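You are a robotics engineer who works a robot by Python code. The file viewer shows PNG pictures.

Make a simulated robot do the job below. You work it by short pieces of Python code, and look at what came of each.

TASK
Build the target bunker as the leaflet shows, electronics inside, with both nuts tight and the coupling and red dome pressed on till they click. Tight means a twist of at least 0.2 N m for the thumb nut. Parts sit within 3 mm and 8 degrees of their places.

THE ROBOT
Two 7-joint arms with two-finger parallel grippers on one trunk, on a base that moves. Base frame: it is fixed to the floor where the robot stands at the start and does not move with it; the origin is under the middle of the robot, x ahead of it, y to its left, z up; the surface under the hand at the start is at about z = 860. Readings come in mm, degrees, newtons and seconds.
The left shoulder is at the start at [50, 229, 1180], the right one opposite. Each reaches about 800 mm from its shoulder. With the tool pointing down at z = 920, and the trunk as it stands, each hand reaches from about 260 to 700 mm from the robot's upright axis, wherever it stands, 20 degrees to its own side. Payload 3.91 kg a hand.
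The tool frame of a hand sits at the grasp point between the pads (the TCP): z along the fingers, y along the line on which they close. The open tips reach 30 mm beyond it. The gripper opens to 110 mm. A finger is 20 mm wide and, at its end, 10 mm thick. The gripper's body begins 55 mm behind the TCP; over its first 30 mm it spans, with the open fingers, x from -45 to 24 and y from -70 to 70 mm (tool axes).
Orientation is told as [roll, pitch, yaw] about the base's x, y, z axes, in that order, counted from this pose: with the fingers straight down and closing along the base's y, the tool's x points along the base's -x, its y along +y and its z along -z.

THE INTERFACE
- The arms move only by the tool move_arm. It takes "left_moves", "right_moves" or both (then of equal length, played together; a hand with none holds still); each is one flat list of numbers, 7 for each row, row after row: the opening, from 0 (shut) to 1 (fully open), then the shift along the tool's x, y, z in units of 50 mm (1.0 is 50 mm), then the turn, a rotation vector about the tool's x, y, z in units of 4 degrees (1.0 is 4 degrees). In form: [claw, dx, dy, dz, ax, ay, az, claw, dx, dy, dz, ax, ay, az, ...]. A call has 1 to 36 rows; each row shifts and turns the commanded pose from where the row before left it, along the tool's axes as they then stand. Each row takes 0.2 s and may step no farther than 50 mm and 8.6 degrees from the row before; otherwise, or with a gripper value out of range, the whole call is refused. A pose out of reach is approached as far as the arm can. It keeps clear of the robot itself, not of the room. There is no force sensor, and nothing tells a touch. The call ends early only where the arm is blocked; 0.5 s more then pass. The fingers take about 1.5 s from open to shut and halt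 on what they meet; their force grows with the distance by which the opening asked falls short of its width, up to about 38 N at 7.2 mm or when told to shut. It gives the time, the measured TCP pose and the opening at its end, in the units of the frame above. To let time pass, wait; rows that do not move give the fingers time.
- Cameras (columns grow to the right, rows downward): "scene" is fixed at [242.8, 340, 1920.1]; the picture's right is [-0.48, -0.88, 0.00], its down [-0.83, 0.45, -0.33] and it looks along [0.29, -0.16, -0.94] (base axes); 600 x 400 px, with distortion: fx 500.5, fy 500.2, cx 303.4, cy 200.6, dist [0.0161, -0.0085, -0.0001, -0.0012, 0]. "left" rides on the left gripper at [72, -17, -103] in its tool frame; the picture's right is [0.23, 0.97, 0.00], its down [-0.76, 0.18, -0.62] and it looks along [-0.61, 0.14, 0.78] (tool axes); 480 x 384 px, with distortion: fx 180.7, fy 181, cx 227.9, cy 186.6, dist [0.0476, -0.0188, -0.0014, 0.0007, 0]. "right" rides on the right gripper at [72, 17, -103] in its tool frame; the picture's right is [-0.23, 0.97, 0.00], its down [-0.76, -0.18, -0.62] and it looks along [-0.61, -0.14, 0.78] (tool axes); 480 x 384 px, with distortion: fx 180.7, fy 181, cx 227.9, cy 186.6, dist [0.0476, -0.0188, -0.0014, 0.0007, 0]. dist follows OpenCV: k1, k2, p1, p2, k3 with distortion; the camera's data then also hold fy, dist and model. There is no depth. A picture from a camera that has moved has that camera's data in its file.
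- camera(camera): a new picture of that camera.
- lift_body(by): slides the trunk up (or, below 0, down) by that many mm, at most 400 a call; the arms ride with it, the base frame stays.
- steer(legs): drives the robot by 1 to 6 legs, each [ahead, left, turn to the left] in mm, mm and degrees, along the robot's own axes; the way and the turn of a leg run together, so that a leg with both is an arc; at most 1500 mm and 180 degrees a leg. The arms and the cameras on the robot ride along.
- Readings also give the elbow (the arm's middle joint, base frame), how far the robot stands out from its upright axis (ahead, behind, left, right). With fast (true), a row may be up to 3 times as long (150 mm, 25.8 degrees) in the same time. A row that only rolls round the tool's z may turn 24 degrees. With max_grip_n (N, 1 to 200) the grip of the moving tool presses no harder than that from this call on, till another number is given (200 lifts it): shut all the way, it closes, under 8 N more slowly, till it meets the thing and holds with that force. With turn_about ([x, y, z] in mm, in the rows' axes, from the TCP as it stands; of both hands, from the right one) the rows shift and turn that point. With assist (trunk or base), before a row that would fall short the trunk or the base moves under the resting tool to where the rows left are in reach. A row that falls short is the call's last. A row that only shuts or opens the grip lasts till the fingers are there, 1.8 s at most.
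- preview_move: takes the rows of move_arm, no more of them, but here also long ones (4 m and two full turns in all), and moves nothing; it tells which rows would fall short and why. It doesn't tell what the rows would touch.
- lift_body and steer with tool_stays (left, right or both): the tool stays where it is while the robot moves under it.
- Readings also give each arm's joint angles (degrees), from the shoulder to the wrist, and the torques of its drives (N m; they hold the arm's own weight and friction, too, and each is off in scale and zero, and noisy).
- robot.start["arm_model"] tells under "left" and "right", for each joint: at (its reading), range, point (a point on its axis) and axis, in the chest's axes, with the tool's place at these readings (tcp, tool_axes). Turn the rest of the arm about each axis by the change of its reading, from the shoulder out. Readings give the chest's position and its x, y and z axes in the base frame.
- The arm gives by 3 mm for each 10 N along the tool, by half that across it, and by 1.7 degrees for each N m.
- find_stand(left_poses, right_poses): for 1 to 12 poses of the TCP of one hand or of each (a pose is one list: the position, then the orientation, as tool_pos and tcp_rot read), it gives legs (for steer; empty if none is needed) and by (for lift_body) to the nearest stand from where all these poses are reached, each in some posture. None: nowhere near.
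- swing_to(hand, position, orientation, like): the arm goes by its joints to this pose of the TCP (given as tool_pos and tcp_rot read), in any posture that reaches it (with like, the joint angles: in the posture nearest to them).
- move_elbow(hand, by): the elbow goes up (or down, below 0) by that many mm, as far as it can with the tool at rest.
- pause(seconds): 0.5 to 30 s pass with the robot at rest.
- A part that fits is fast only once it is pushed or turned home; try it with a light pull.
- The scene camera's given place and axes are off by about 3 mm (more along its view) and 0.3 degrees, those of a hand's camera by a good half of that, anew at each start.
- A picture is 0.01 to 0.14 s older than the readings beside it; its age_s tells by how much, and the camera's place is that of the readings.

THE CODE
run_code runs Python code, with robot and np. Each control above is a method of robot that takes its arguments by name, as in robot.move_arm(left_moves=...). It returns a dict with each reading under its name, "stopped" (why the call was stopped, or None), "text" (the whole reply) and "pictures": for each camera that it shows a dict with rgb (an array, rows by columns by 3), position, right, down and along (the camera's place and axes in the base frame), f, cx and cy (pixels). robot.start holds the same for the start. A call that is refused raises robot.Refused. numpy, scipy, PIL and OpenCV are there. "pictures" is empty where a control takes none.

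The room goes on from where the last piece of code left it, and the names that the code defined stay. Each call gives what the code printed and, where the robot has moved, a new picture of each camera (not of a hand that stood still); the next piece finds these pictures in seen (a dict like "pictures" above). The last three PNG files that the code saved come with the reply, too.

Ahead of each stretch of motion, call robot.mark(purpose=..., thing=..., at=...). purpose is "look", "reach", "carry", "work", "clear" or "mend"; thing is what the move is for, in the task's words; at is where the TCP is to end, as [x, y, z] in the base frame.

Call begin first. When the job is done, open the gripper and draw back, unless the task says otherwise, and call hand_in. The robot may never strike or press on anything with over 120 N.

Request:
begin()

```text
The code runs in /workdir/runs/start0.
time: 0.0
left_tool_pos: [509.8, 301.5, 1164.7]
left_tcp_rot: [-0.1, 0.0, 0.0]
left_grip_width: 109.9
left_joint angles: [105.2, 46.8, -81.1, 78.9, -83.1, 111.5, -145.8]
left_joint torques: [13.26, -2.09, 6.58, 0.08, 0.04, 0.05, 0.01]
left_elbow: [268.6, 442.4, 1241.6]
right_tool_pos: [400.5, -111.2, 1092.5]
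right_tcp_rot: [0.1, 0.0, 0.0]
right_grip_width: 110.0
right_joint angles: [109.2, 35.6, -93.5, 109.5, -72.7, 92.1, -106.2]
right_joint torques: [11.13, -0.71, 5.8, -2.08, -0.03, -0.03, 0.05]
right_elbow: [300.3, -392.4, 1265.0]
trunk travel left (down, up): [-400.0, 103.0]
robot x, y, heading: [1.0, -2.4, -0.2]
stands out: [557.0, 295.0, 506.0, 452.0]
chest position: [0.5, 1.5, 1178.8]
chest axes: [[1.0, 0.0, 0.0], [0.0, 1.0, 0.0], [0.0, 0.0, 1.0]]
at 0 s; pictures: scene, right, left
```

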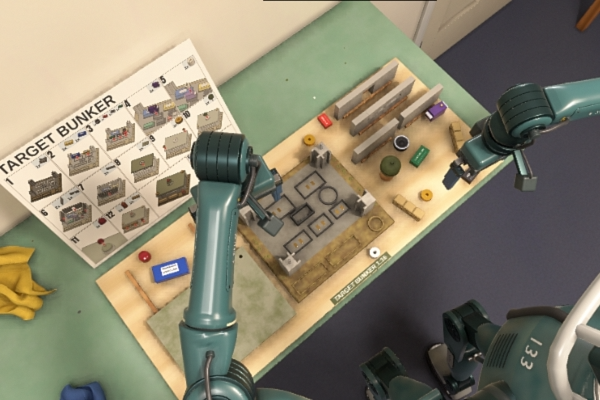

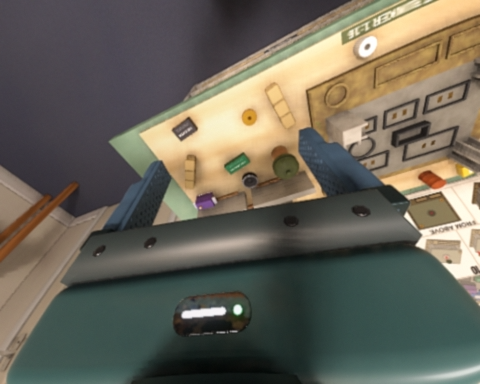

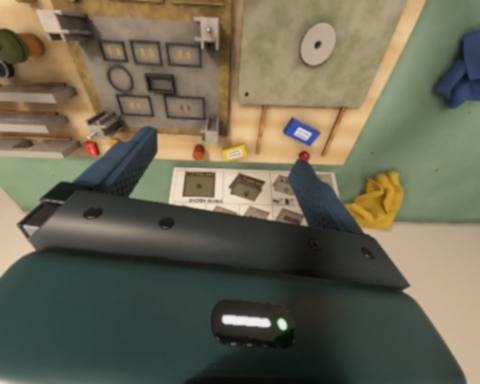

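```python
import cv2, json
from PIL import Image
print(robot.start.keys())
for k,v in robot.start.items():
    if k not in ('pictures','text'): print(k, v)
P=robot.start['pictures']
for c in P:
    print(c,{k:v for k,v in P[c].items() if k!='rgb'})
def save(img,name,s=1,box=None,interp=cv2.INTER_CUBIC):
    if box is not None:
        x0,y0,x1,y1=box; img=img[y0:y1,x0:x1]
    img=cv2.resize(img,None,fx=s,fy=s,interpolation=interp)
    Image.fromarray(img).save(name)
sc=P['scene']['rgb']
save(sc,'scene.png',3)
save(sc,'leaf.png',6,(0,30,250,280))
save(sc,'kit.png',6,(230,40,500,310))
```

```text
dict_keys(['stopped', 'text', 'time', 'left_tool_pos', 'left_tcp_rot', 'left_grip_width', 'left_joint angles', 'left_joint torques', 'left_elbow', 'right_tool_pos', 'right_tcp_rot', 'right_grip_width', 'right_joint angles', 'right_joint torques', 'right_elbow', 'trunk travel left (down, up)', 'robot x, y, heading', 'stands out', 'chest position', 'chest axes', 'pictures', 'arm_model'])
stopped None
time 0.0
left_tool_pos [509.8, 301.5, 1164.7]
left_tcp_rot [-0.1, 0.0, 0.0]
left_grip_width 109.9
left_joint angles [105.2, 46.8, -81.1, 78.9, -83.1, 111.5, -145.8]
left_joint torques [13.26, -2.09, 6.58, 0.08, 0.04, 0.05, 0.01]
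left_elbow [268.6, 442.4, 1241.6]
right_tool_pos [400.5, -111.2, 1092.5]
right_tcp_rot [0.1, 0.0, 0.0]
right_grip_width 110.0
right_joint angles [109.2, 35.6, -93.5, 109.5, -72.7, 92.1, -106.2]
right_joint torques [11.13, -0.71, 5.8, -2.08, -0.03, -0.03, 0.05]
right_elbow [300.3, -392.4, 1265.0]
trunk travel left (down, up) [-400.0, 103.0]
robot x, y, heading [1.0, -2.4, -0.2]
stands out [557.0, 295.0, 506.0, 452.0]
chest position [0.5, 1.5, 1178.8]
chest axes [[1.0, 0.0, 0.0], [0.0, 1.0, 0.0], [0.0, 0.0, 1.0]]
arm_model {'left': {'at': [105.22, 46.82, -81.15, 78.86, -83.13, 111.46, -145.76], 'range': [[-66.0, 170.0], [-23.0, 147.0], [-147.0, 147.0], [2.0, 144.0], [-164.0, 164.0], [-115.0, 115.0], [-172.0, 172.0]], 'point': [[50.0, 164.6, 0.0], [50.0, 229.0, 0.0], [111.4, 296.8, 16.7], [267.8, 441.5, 62.4], [352.2, 408.3, 99.8], [509.2, 301.7, 174.4], [509.2, 301.6, 119.4]], 'axis': [[0.0, -1.0, 0.0], [-0.2625, 0.0, 0.9649], [-0.6603, -0.7292, -0.1796], [0.3676, -0.1053, -0.924], [-0.77, 0.5226, -0.3659], [0.5616, 0.8274, -0.0002], [0.0, 0.0003, 1.0]], 'slides': [False, False, False, False, False, False, False], 'tcp': [509.2, 301.6, -15.6], 'tool_axes': [[-1.0, -0.0012, 0.0], [-0.0012, 1.0, -0.0003], [0.0, -0.0003, -1.0]]}, 'right': {'at': [109.22, 35.62, -93.51, 109.54, -72.72, 92.09, -106.24], 'range': [[-66.0, 170.0], [-23.0, 147.0], [-147.0, 147.0], [2.0, 144.0], [-164.0, 164.0], [-115.0, 115.0], [-172.0, 172.0]], 'point': [[50.0, -164.6, 0.0], [50.0, -229.0, 0.0], [121.4, -283.2, 24.9], [299.3, -393.3, 85.6], [344.4, -306.8, 95.0], [401.5, -111.0, 102.5], [401.5, -111.0, 47.5]], 'axis': [[0.0, -1.0, 0.0], [0.3292, 0.0, -0.9443], [0.7676, -0.5824, 0.2676], [-0.2949, 0.0497, 0.9542], [0.2795, 0.9594, 0.0364], [-0.9601, 0.2797, 0.0001], [-0.0001, 0.0, -1.0]], 'slides':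 [False, False, False, False, False, False, False], 'tcp': [401.4, -111.0, -87.5], 'tool_axes': [[-1.0, 0.0001, 0.0001], [0.0001, 1.0, 0.0], [-0.0001, 0.0, -1.0]]}}
scene {'position': array([ 242.8,  340. , 1920.1]), 'right': array([-0.4816, -0.8764,  0.    ]), 'down': array([-0.8278,  0.4549, -0.3282]), 'along': array([ 0.2877, -0.1581, -0.9446]), 'f': 500.5, 'cx': 303.4, 'cy': 200.6, 'fy': 500.2, 'dist': array([ 0.0161, -0.0085, -0.0001, -0.0012,  0.    ]), 'model': 'radial', 'age_s': 0.082}
right {'position': array([ 328.3,  -93.8, 1195.6]), 'right': array([2.272e-01, 9.738e-01, 1.000e-04]), 'down': array([ 0.7612, -0.1777,  0.6236]), 'along': array([ 0.6073, -0.1415, -0.7817]), 'f': 180.7, 'cx': 227.9, 'cy': 186.6, 'fy': 181.0, 'dist': array([ 0.0476, -0.0188, -0.0014,  0.0007,  0.    ]), 'model': 'radial', 'age_s': 0.032}
left {'position': array([ 436.6,  284.6, 1268.6]), 'right': array([-2.291e-01,  9.734e-01,  5.000e-04]), 'down': array([0.7608, 0.1787, 0.624 ]), 'along': array([ 0.6072,  0.1434, -0.7815]), 'f': 180.7, 'cx': 227.9, 'cy': 186.6, 'fy': 181.0, 'dist': array([ 0.0476, -0.0188, -0.0014,  0.0007,  0.    ]), 'model': 'radial', 'age_s': 0.031}
at 0 s; pictures: scene.png, leaf.png, kit.png
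```

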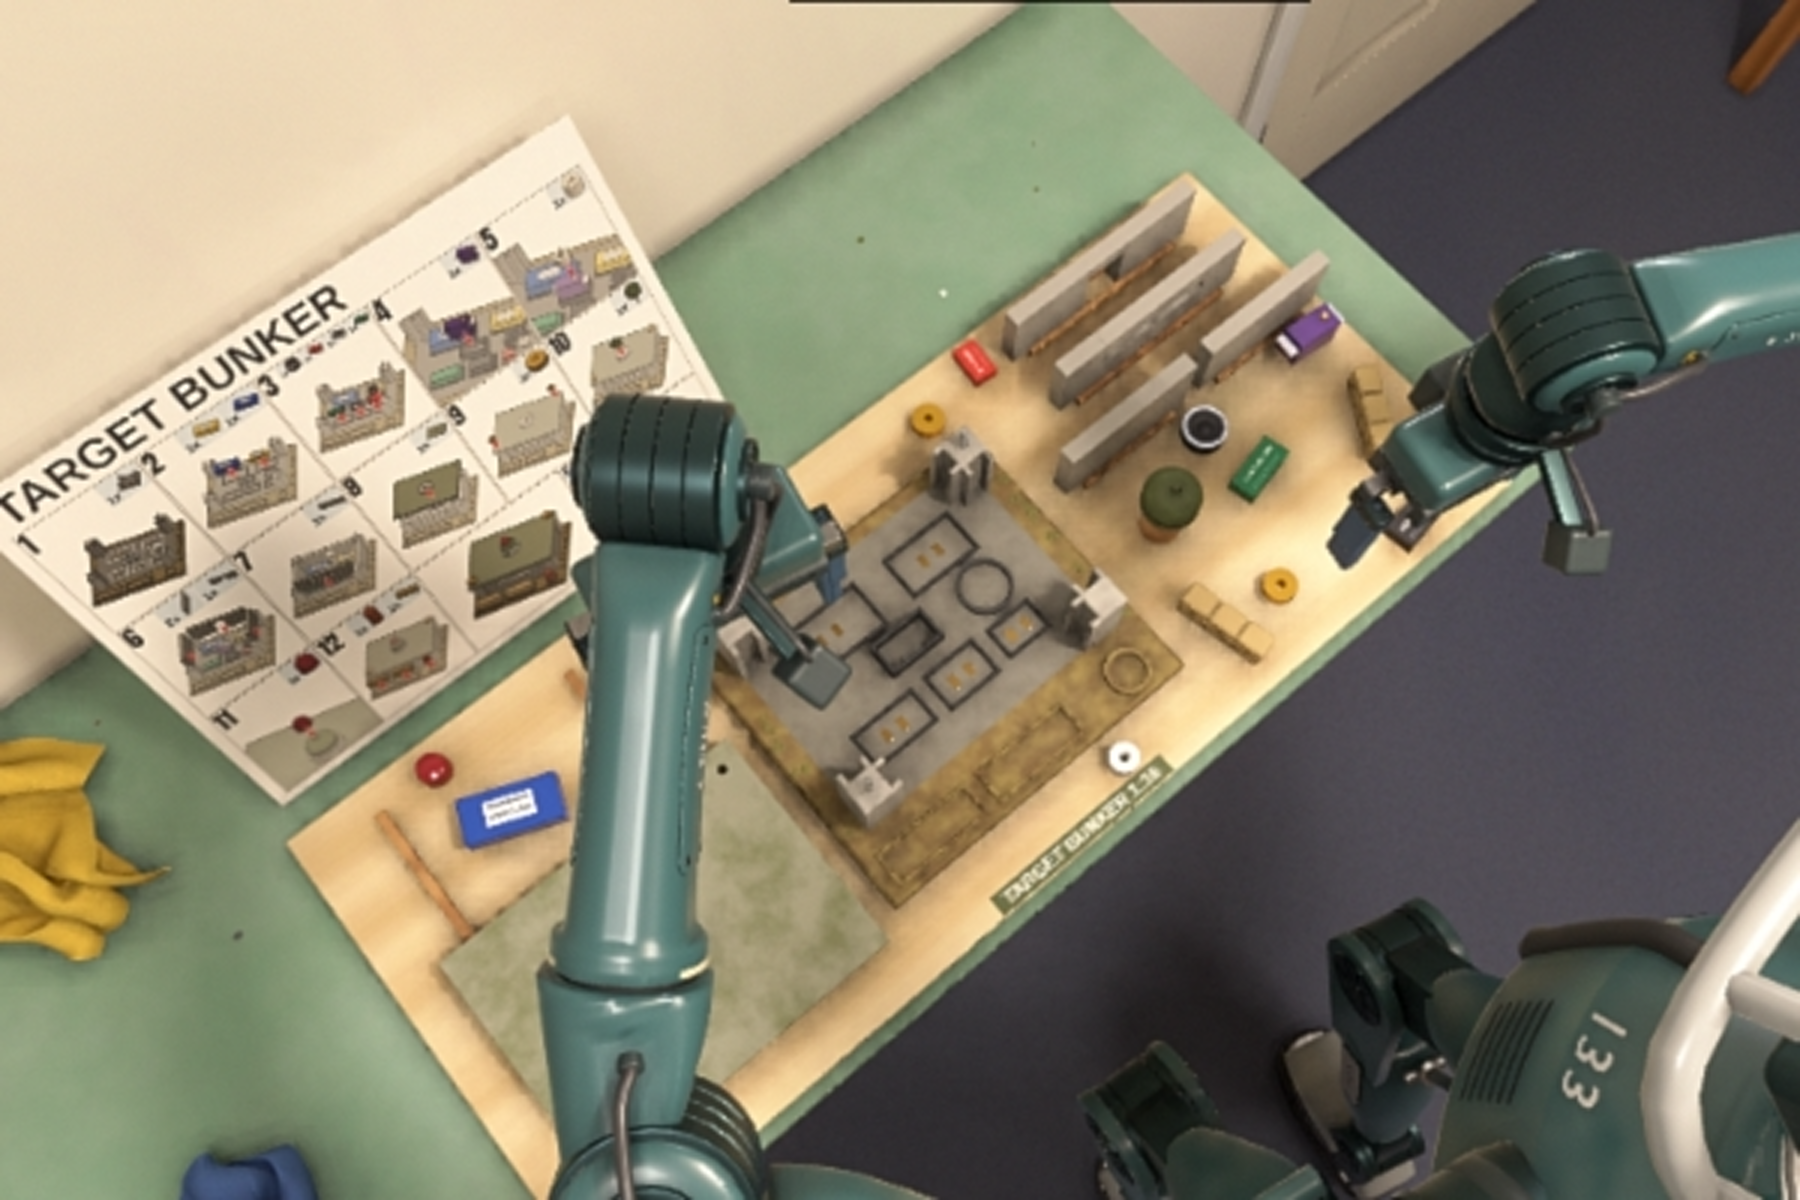

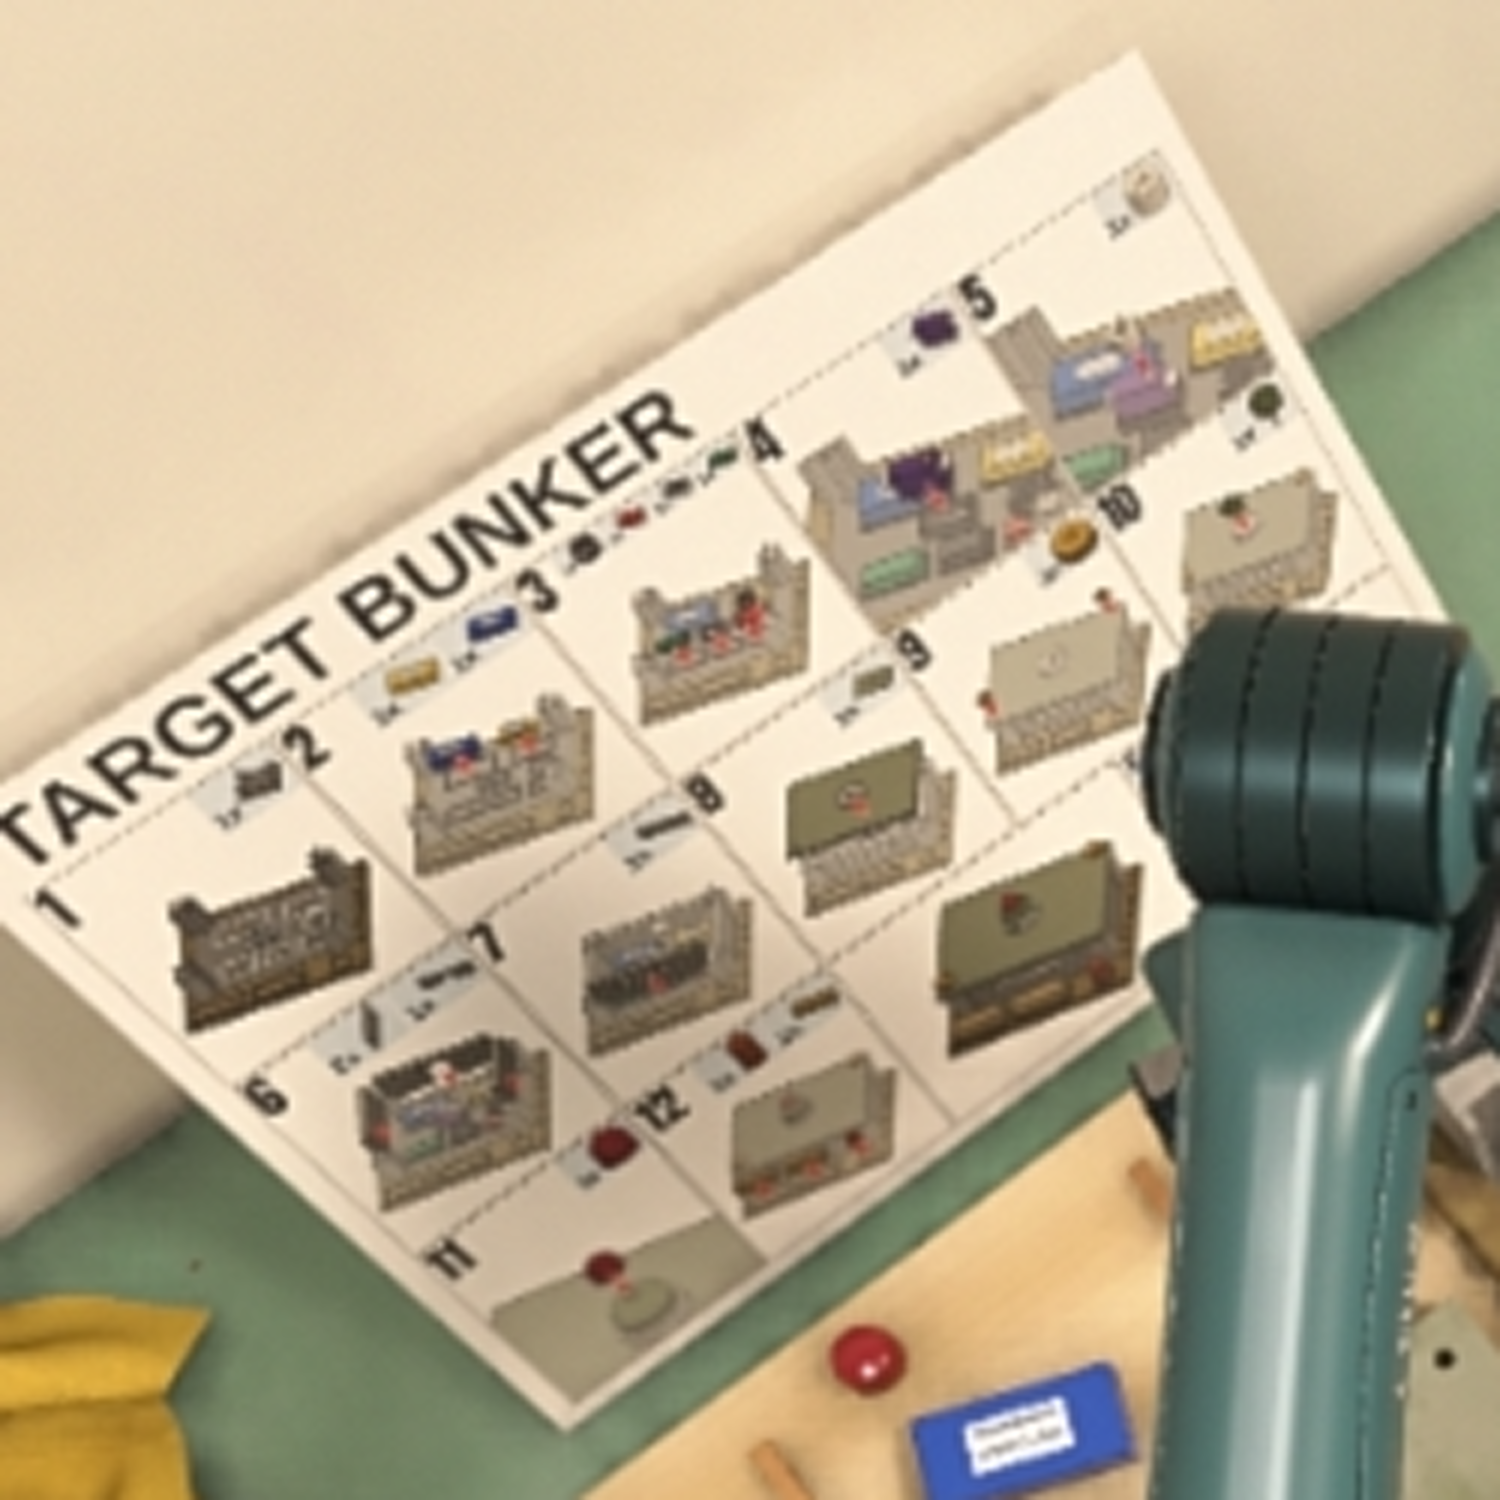

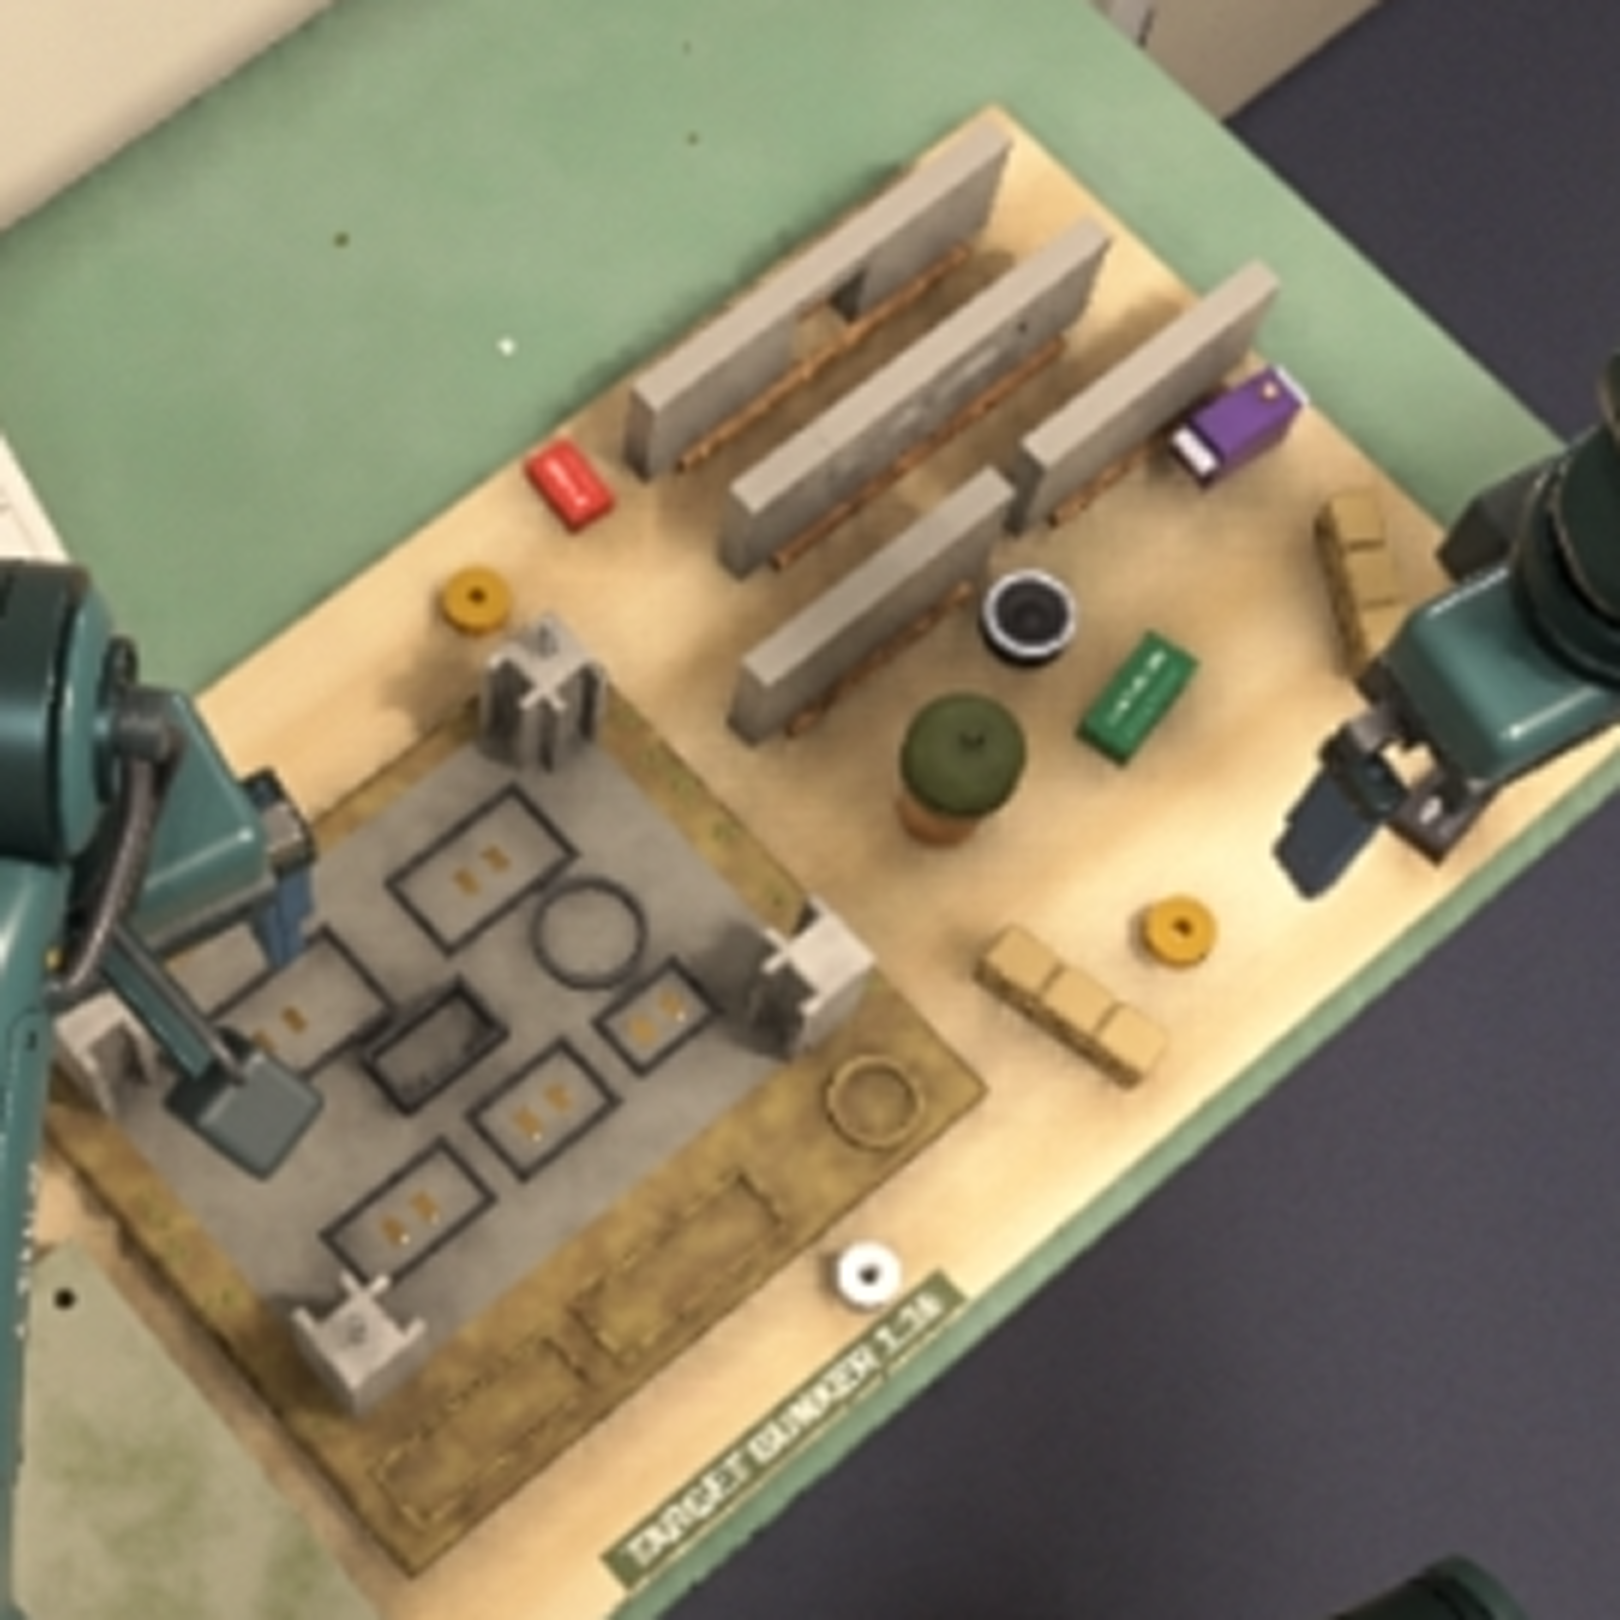

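```python
save(P['left']['rgb'],'l.png',4,(0,0,480,260))
save(P['right']['rgb'],'r.png',5,(100,0,480,290))
def Kd(c):
    K=np.array([[c['f'],0,c['cx']],[0,c.get('fy',c['f']),c['cy']],[0,0,1.]])
    return K,np.array(c['dist'],float)
def Rc(c):
    R=np.array([c['right'],c['down'],c['along']],float)
    u,s,vt=np.linalg.svd(R); return u@vt
def proj(c,pts):
    pts=np.atleast_2d(np.array(pts,float))
    X=(pts-np.array(c['position']))@Rc(c).T
    K,d=Kd(c)
    z=np.where(X[:,2]>1e-3,X[:,2],np.nan)
    x=X[:,0]/z; y=X[:,1]/z; r2=x*x+y*y
    r2=np.where(r2>4.0,np.nan,r2)
    f=1+d[0]*r2+d[1]*r2*r2+d[4]*r2**3
    xd=x*f+2*d[2]*x*y+d[3]*(r2+2*x*x); yd=y*f+d[2]*(r2+2*y*y)+2*d[3]*x*y
    return np.stack([K[0,0]*xd+K[0,2],K[1,1]*yd+K[1,2]],1)
def ray(c,uv):
    K,d=Kd(c)
    uv=np.array(uv,float).reshape(-1,1,2)
    n=cv2.undistortPointsIter(uv,K,d,None,None,(cv2.TERM_CRITERIA_COUNT|cv2.TERM_CRITERIA_EPS,100,1e-9)).reshape(-1,2)
    v=np.c_[n,np.ones(len(n))]@Rc(c)
    return v/np.linalg.norm(v,axis=1,keepdims=True)
def atz(c,uv,z):
    v=ray(c,uv); p=np.array(c['position'],float)
    return (p+v*((z-p[2])/v[:,2])[:,None]).squeeze()
def tri(obs):
    A=np.zeros((3,3));b=np.zeros(3);L=[]
    for c,uv in obs:
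        v=ray(c,uv)[0];p=np.array(c['position'],float);M=np.eye(3)-np.outer(v,v);A+=M;b+=M@p;L.append((M,p))
    X=np.linalg.solve(A,b)
    return X,[round(float(np.linalg.norm(M@(X-p))),2) for M,p in L]
def ortho(c,z,xr,yr,s=2.0,grid=50,name=None,img=None):
    # up = +x, left = +y
    H=int((xr[1]-xr[0])*s);W=int((yr[1]-yr[0])*s)
    xs=xr[1]-(np.arange(H)+.5)/s; ys=yr[1]-(np.arange(W)+.5)/s
    X,Y=np.meshgrid(xs,ys,indexing='ij')
    uv=proj(c,np.c_[X.ravel(),Y.ravel(),np.full(X.size,z)]).reshape(H,W,2).astype(np.float32)
    uv=np.nan_to_num(uv,nan=-10)
    o=cv2.remap(c['rgb'] if img is None else img,uv[...,0],uv[...,1],cv2.INTER_CUBIC)
    if grid:
        o2=o.copy()
        for x in range(int(np.ceil(xr[0]/grid))*grid,int(xr[1])+1,grid):
            r=int(round((xr[1]-x)*s)); cv2.line(o2,(0,r),(W,r),(0,255,255),1); cv2.putText(o,str(x),(2,r-2),0,0.45,(255,0,255),1);cv2.putText(o2,str(x),(2,r-2),0,0.45,(255,0,255),1)
        for y in range(int(np.ceil(yr[0]/grid))*grid,int(yr[1])+1,grid):
            q=int(round((yr[1]-y)*s)); cv2.line(o2,(q,0),(q,H),(0,255,255),1); cv2.putText(o,str(y),(q+2,12),0,0.45,(255,0,255),1);cv2.putText(o2,str(y),(q+2,12),0,0.45,(255,0,255),1)
        o=cv2.addWeighted(o,0.65,o2,0.35,0)
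    if name: Image.fromarray(o).save(name)
    return o
ortho(P['scene'],865,(280,820),(-260,700),2,name='o.png');
```

```text
at 0 s; pictures: l.png, r.png, o.png
```

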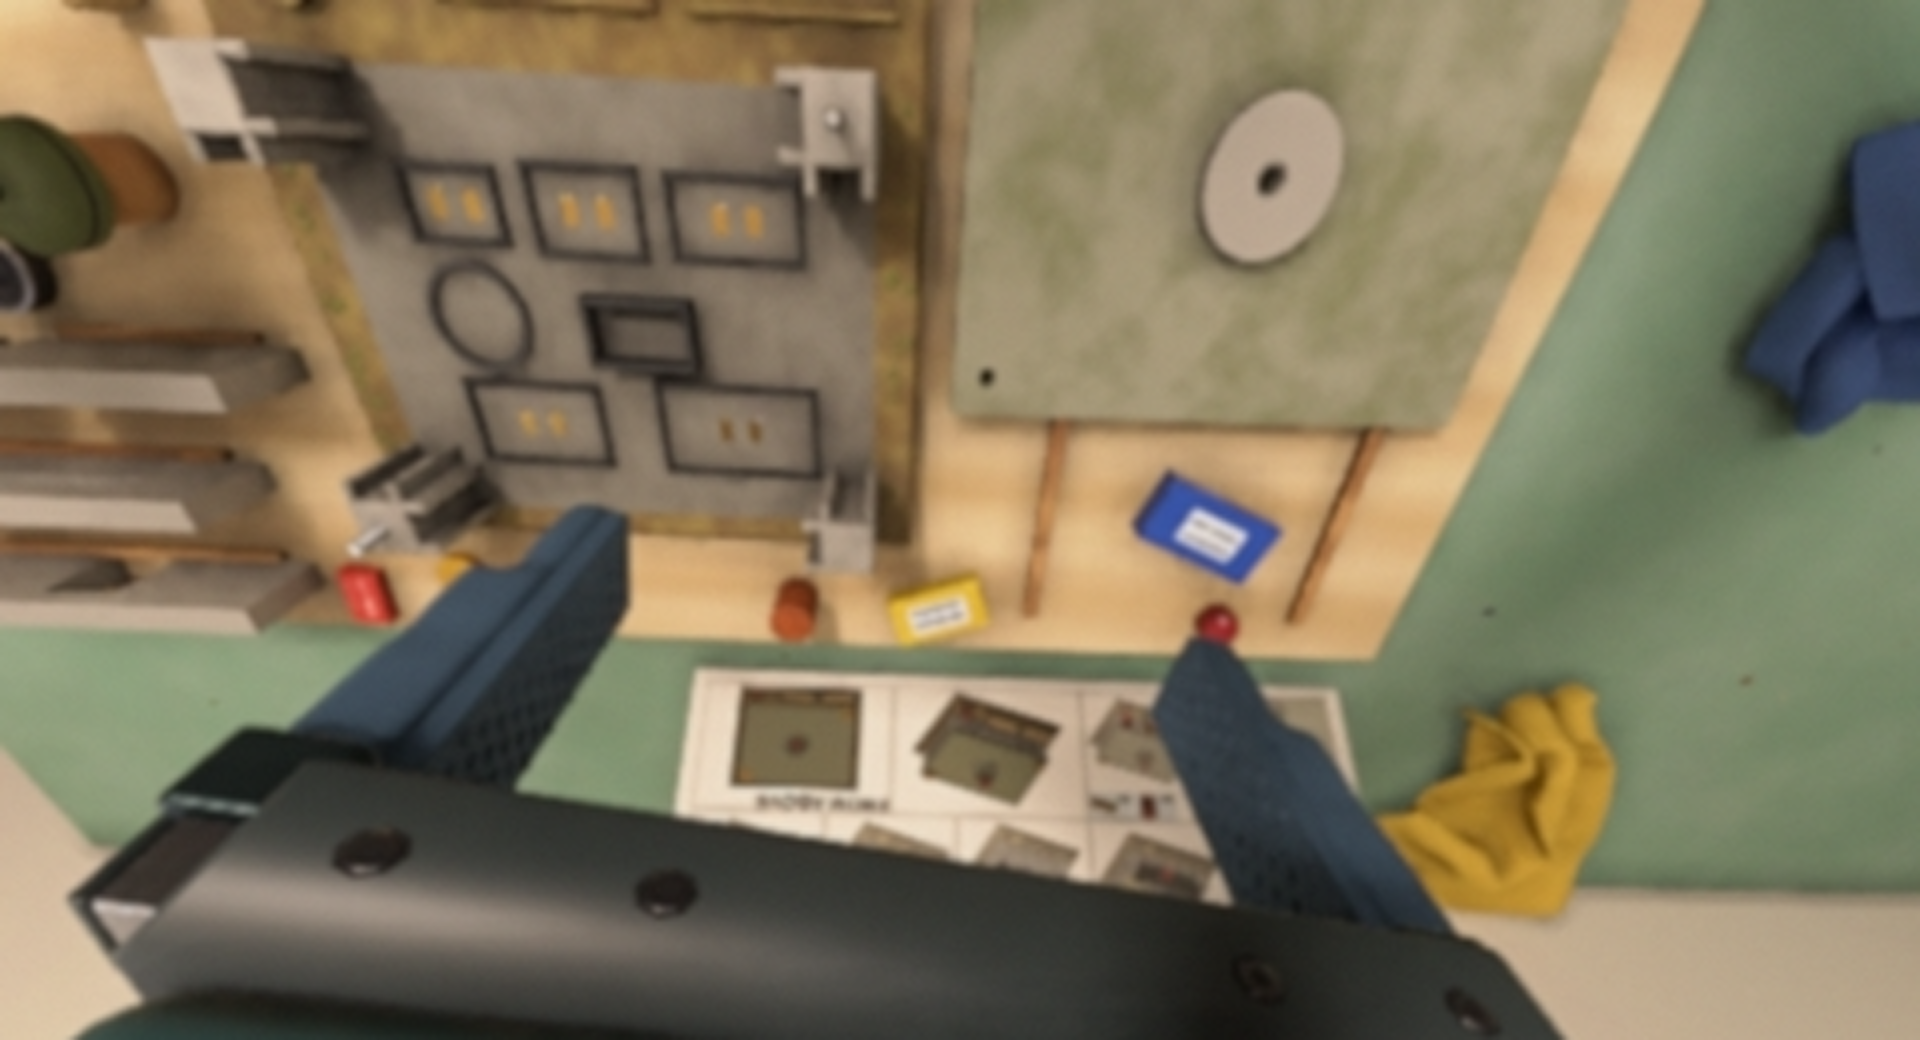

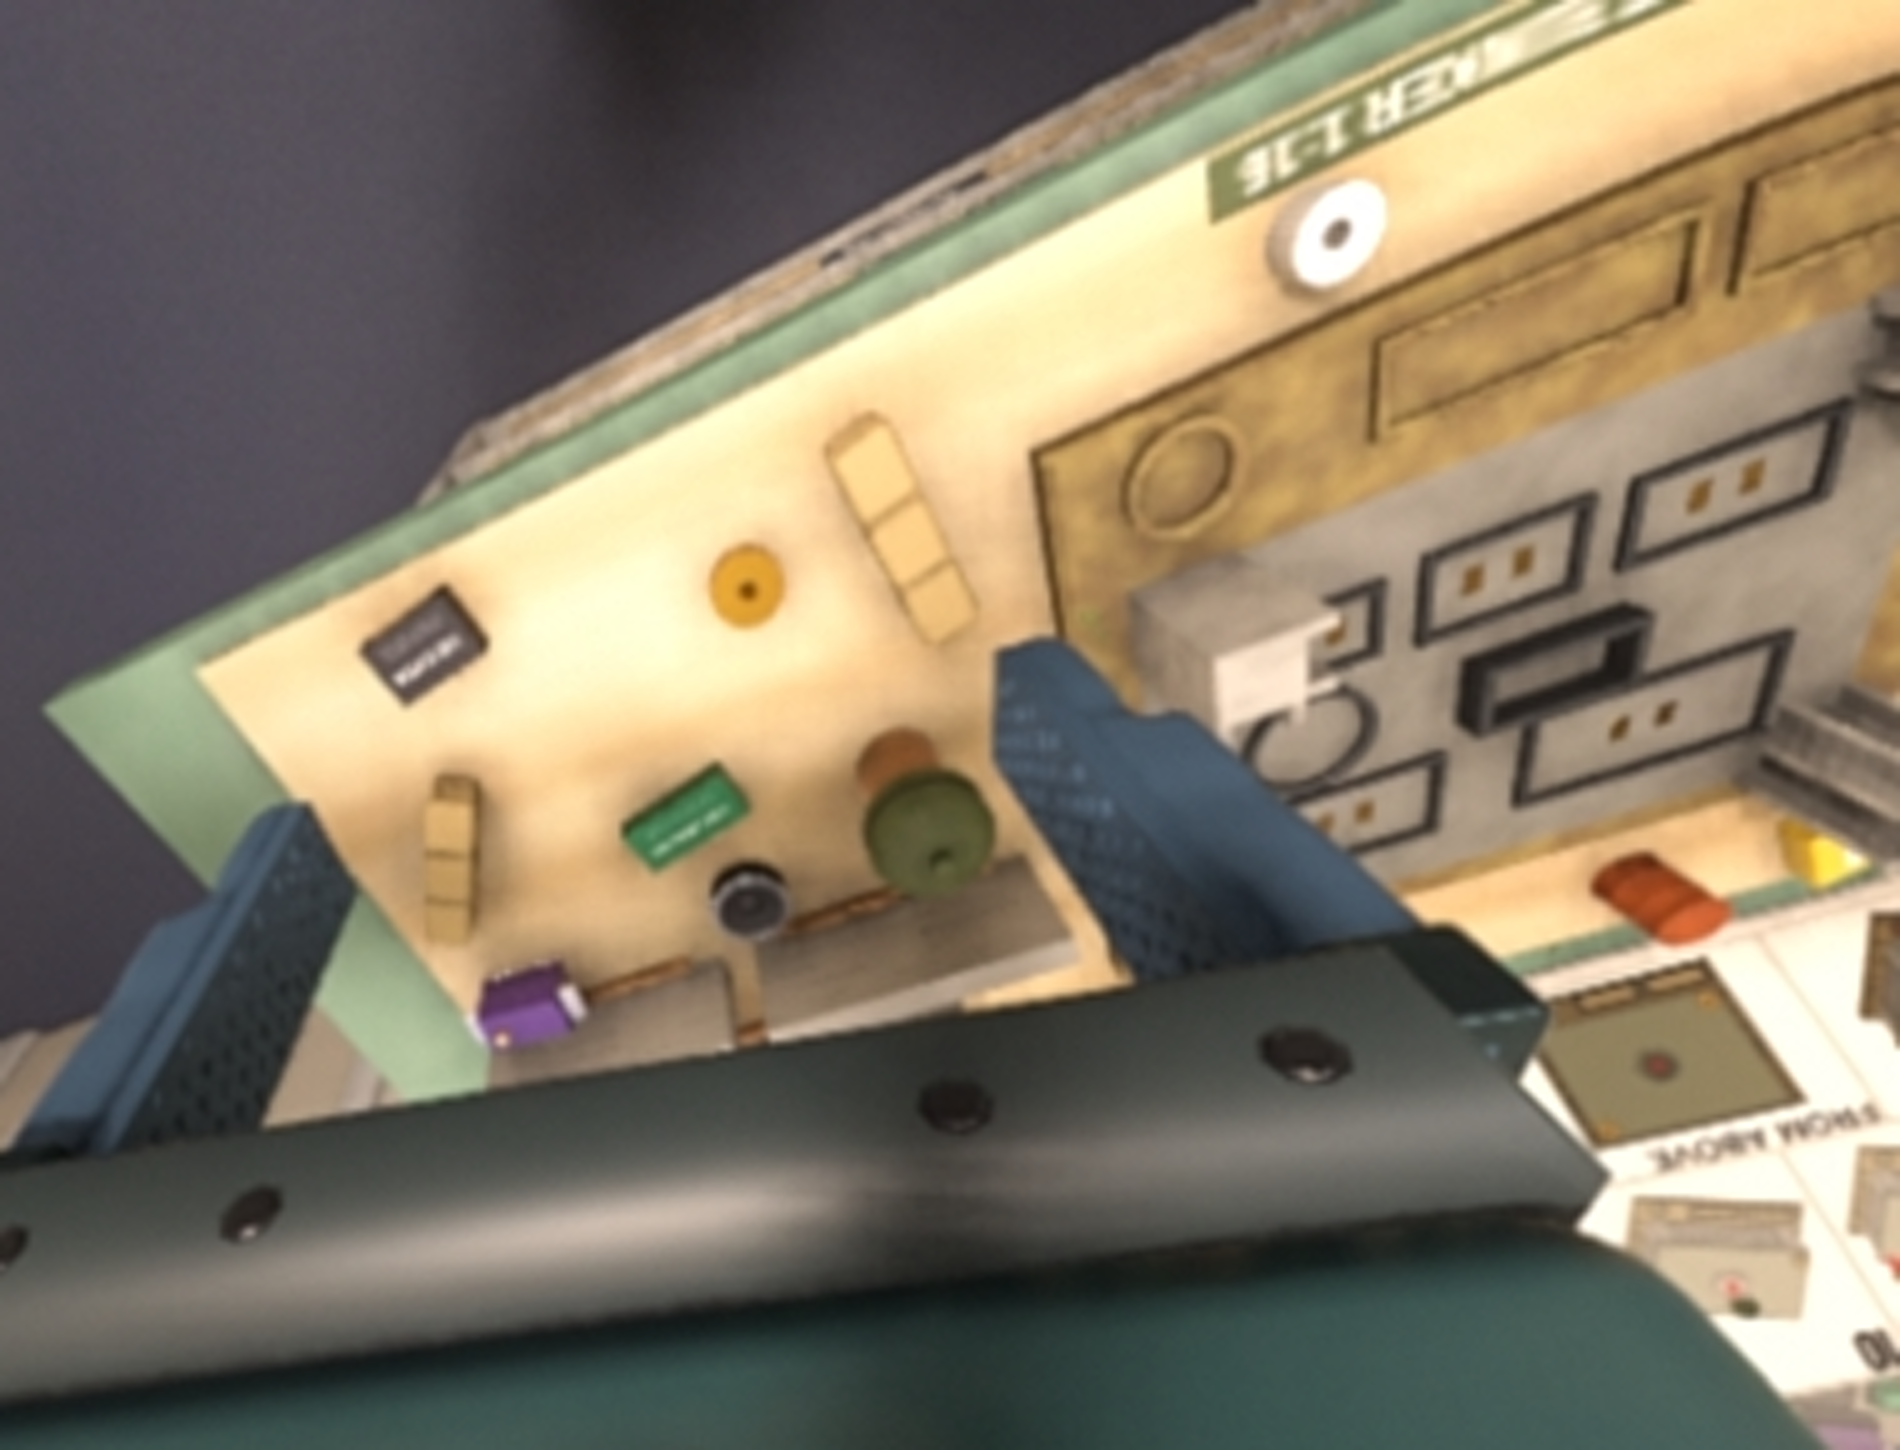

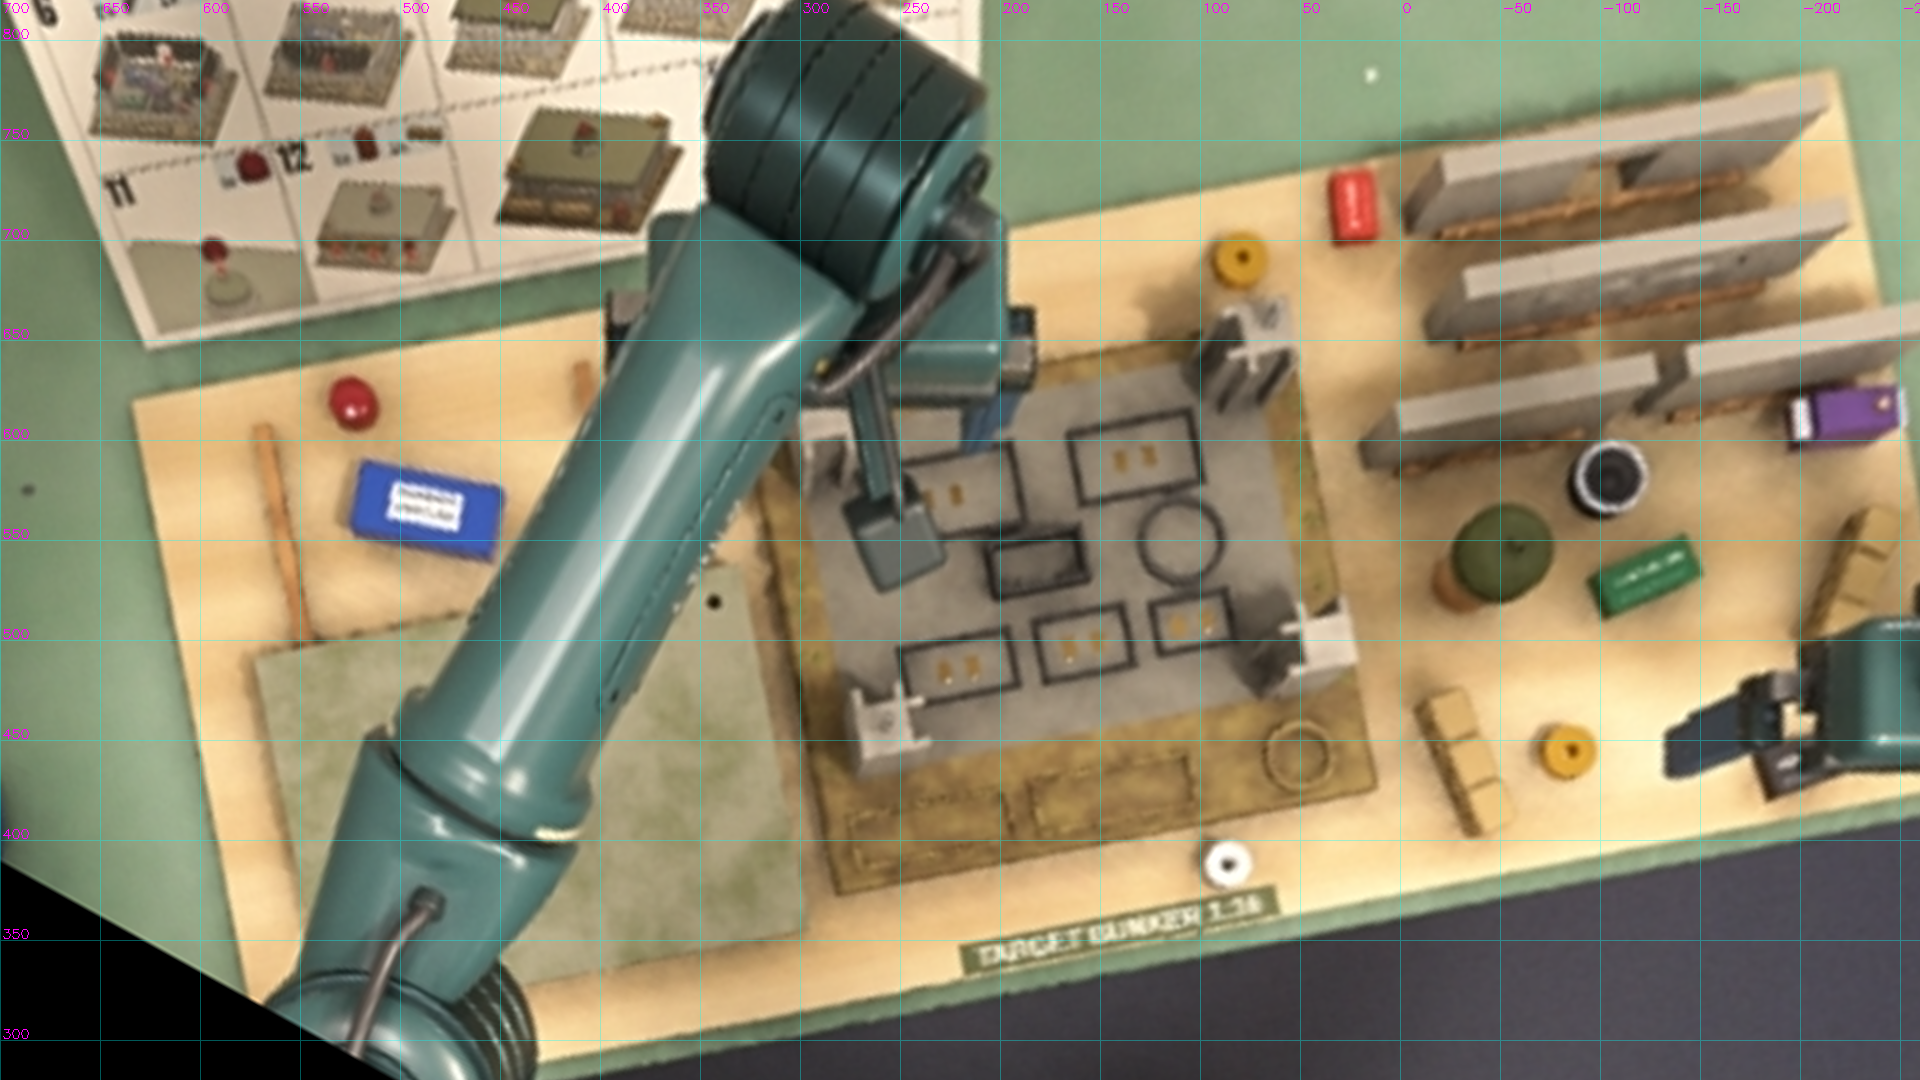

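```python
S0,L0,R0=P['scene'],P['left'],P['right']
def up(u,v,s,x0=0,y0=0): return ((u+.5)/s-.5+x0,(v+.5)/s-.5+y0)
s3=lambda u,v:(S0,up(u,v,3)); sk=lambda u,v:(S0,up(u,v,6,230,40)); sl=lambda u,v:(S0,up(u,v,6,0,30))
l4=lambda u,v:(L0,up(u,v,4)); r5=lambda u,v:(R0,up(u,v,5,100,0))
for n,o in dict(
 leafBL=[sl(567,1430),l4(1338,689)],
 boardBL=[s3(287,845),l4(1375,658)],
 plateFR=[sk(987,1087),r5(1033,453)],
 roofhole=[sk(65,1298),l4(987,377)],
 postFL=[sk(355,1330),l4(834,118)],
 postFRtop=[sk(873,963),l4(147,40),r5(1213,657)],
 ring=[sk(588,932),l4(481,315),r5(1308,738)],
 coup=[sk(869,1275),r5(1336,233)],
 nut1=[sk(1182,927),r5(748,591)],
 spk=[sk(1028,617),r5(750,903)],
 turret=[sk(973,738),r5(941,862)],
 servo=[sk(1269,390),r5(502,1040)],
 green=[sk(1140,692),r5(688,826)],
 blue=[sl(1018,1436),l4(1211,537)],
 dome=[sl(868,1359),l4(1217,624)],
 redm=[sk(570,482),l4(364,594)],
 barrel=[l4(792,622),r5(1693,920)],
 pad1=[sk(529,1122),l4(605,214),r5(1523,562)],
 pad2=[sk(426,1207),l4(721,220),r5(1700,495)],
 ).items():
    X,e=tri(o); print(n,X.round(1),e)
```

```text
leafBL [645.5 628.7 856.1] [3.11, 3.11]
boardBL [617.  635.9 858.1] [2.48, 2.48]
plateFR [422.4  13.3 869.5] [3.65, 3.65]
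roofhole [511.1 340.4 880.3] [4.31, 4.31]
postFL [433.9 263.6 986.8] [3.1, 3.1]
postFRtop [466.5  42.5 942.6] [4.95, 3.43, 2.52]
ring [538.9 110.7 884.7] [5.94, 4.24, 2.69]
coup [383.3  88.9 876.9] [2.49, 2.49]
nut1 [441.  -82.1 872.4] [2.36, 2.36]
spk [ 578.9 -102.4  866.2] [1.62, 1.62]
turret [527.4 -32.8 930.9] [1.26, 1.26]
servo [ 608.  -225.8  894.9] [0.36, 0.36]
green [ 530.3 -121.5  869.8] [1.58, 1.58]
blue [561.3 486.3 872.6] [2.84, 2.84]
dome [617.3 524.6 857.9] [3.03, 3.03]
redm [703.5  25.6 884. ] [5.32, 5.32]
barrel [647.9 264.2 900.6] [1.09, 1.09]
pad1 [487.8 165.1 883. ] [4.83, 3.55, 1.81]
pad2 [478.3 212.5 882.1] [4.71, 3.56, 1.63]
at 0 s; pictures: none, as the robot has not moved
```

```python
BL=atz(*l4(1338,689),861); BR=atz(*l4(697,669),861)
print(BL,BR, atz(*sl(567,1430),861))
e1=(BR-BL)/np.linalg.norm(BR-BL); print(np.degrees(np.arctan2(e1[0],-e1[1])),np.linalg.norm(BR-BL))
v=ray(*sl(1138,50))[0];p=S0['position']
t=((BR-p)@e1)/(v@e1); TR=p+t*v; print(TR, np.linalg.norm(TR-BR))
e2=(TR-BR)/np.linalg.norm(TR-BR); print(e2)
def planeview(c,O,a,b,W,H,s=3,name=None):
    u=(np.arange(int(W*s))+.5)/s; w=H-(np.arange(int(H*s))+.5)/s
    U,V=np.meshgrid(u,w)
    pts=O+U.ravel()[:,None]*a+V.ravel()[:,None]*b
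    uv=np.nan_to_num(proj(c,pts),nan=-10).reshape(*U.shape,2).astype(np.float32)
    o=cv2.remap(c['rgb'],uv[...,0],uv[...,1],cv2.INTER_CUBIC)
    if name: Image.fromarray(o).save(name)
    return o
planeview(S0,BL-10*e1-10*e2,e1,e2,460,np.linalg.norm(TR-BR)+20,4,'lf.png');
```

```text
[639.69464543 624.36992859 861.        ] [721.22149788 205.02627549 861.        ] [646.9078341  626.97339332 861.        ]
11.001935817317618 427.1951861463161
[ 886.13136329  237.08728837 1109.91926242] 300.3064625682014
[0.54913858 0.10676098 0.82888413]
at 0 s; pictures: lf.png
```

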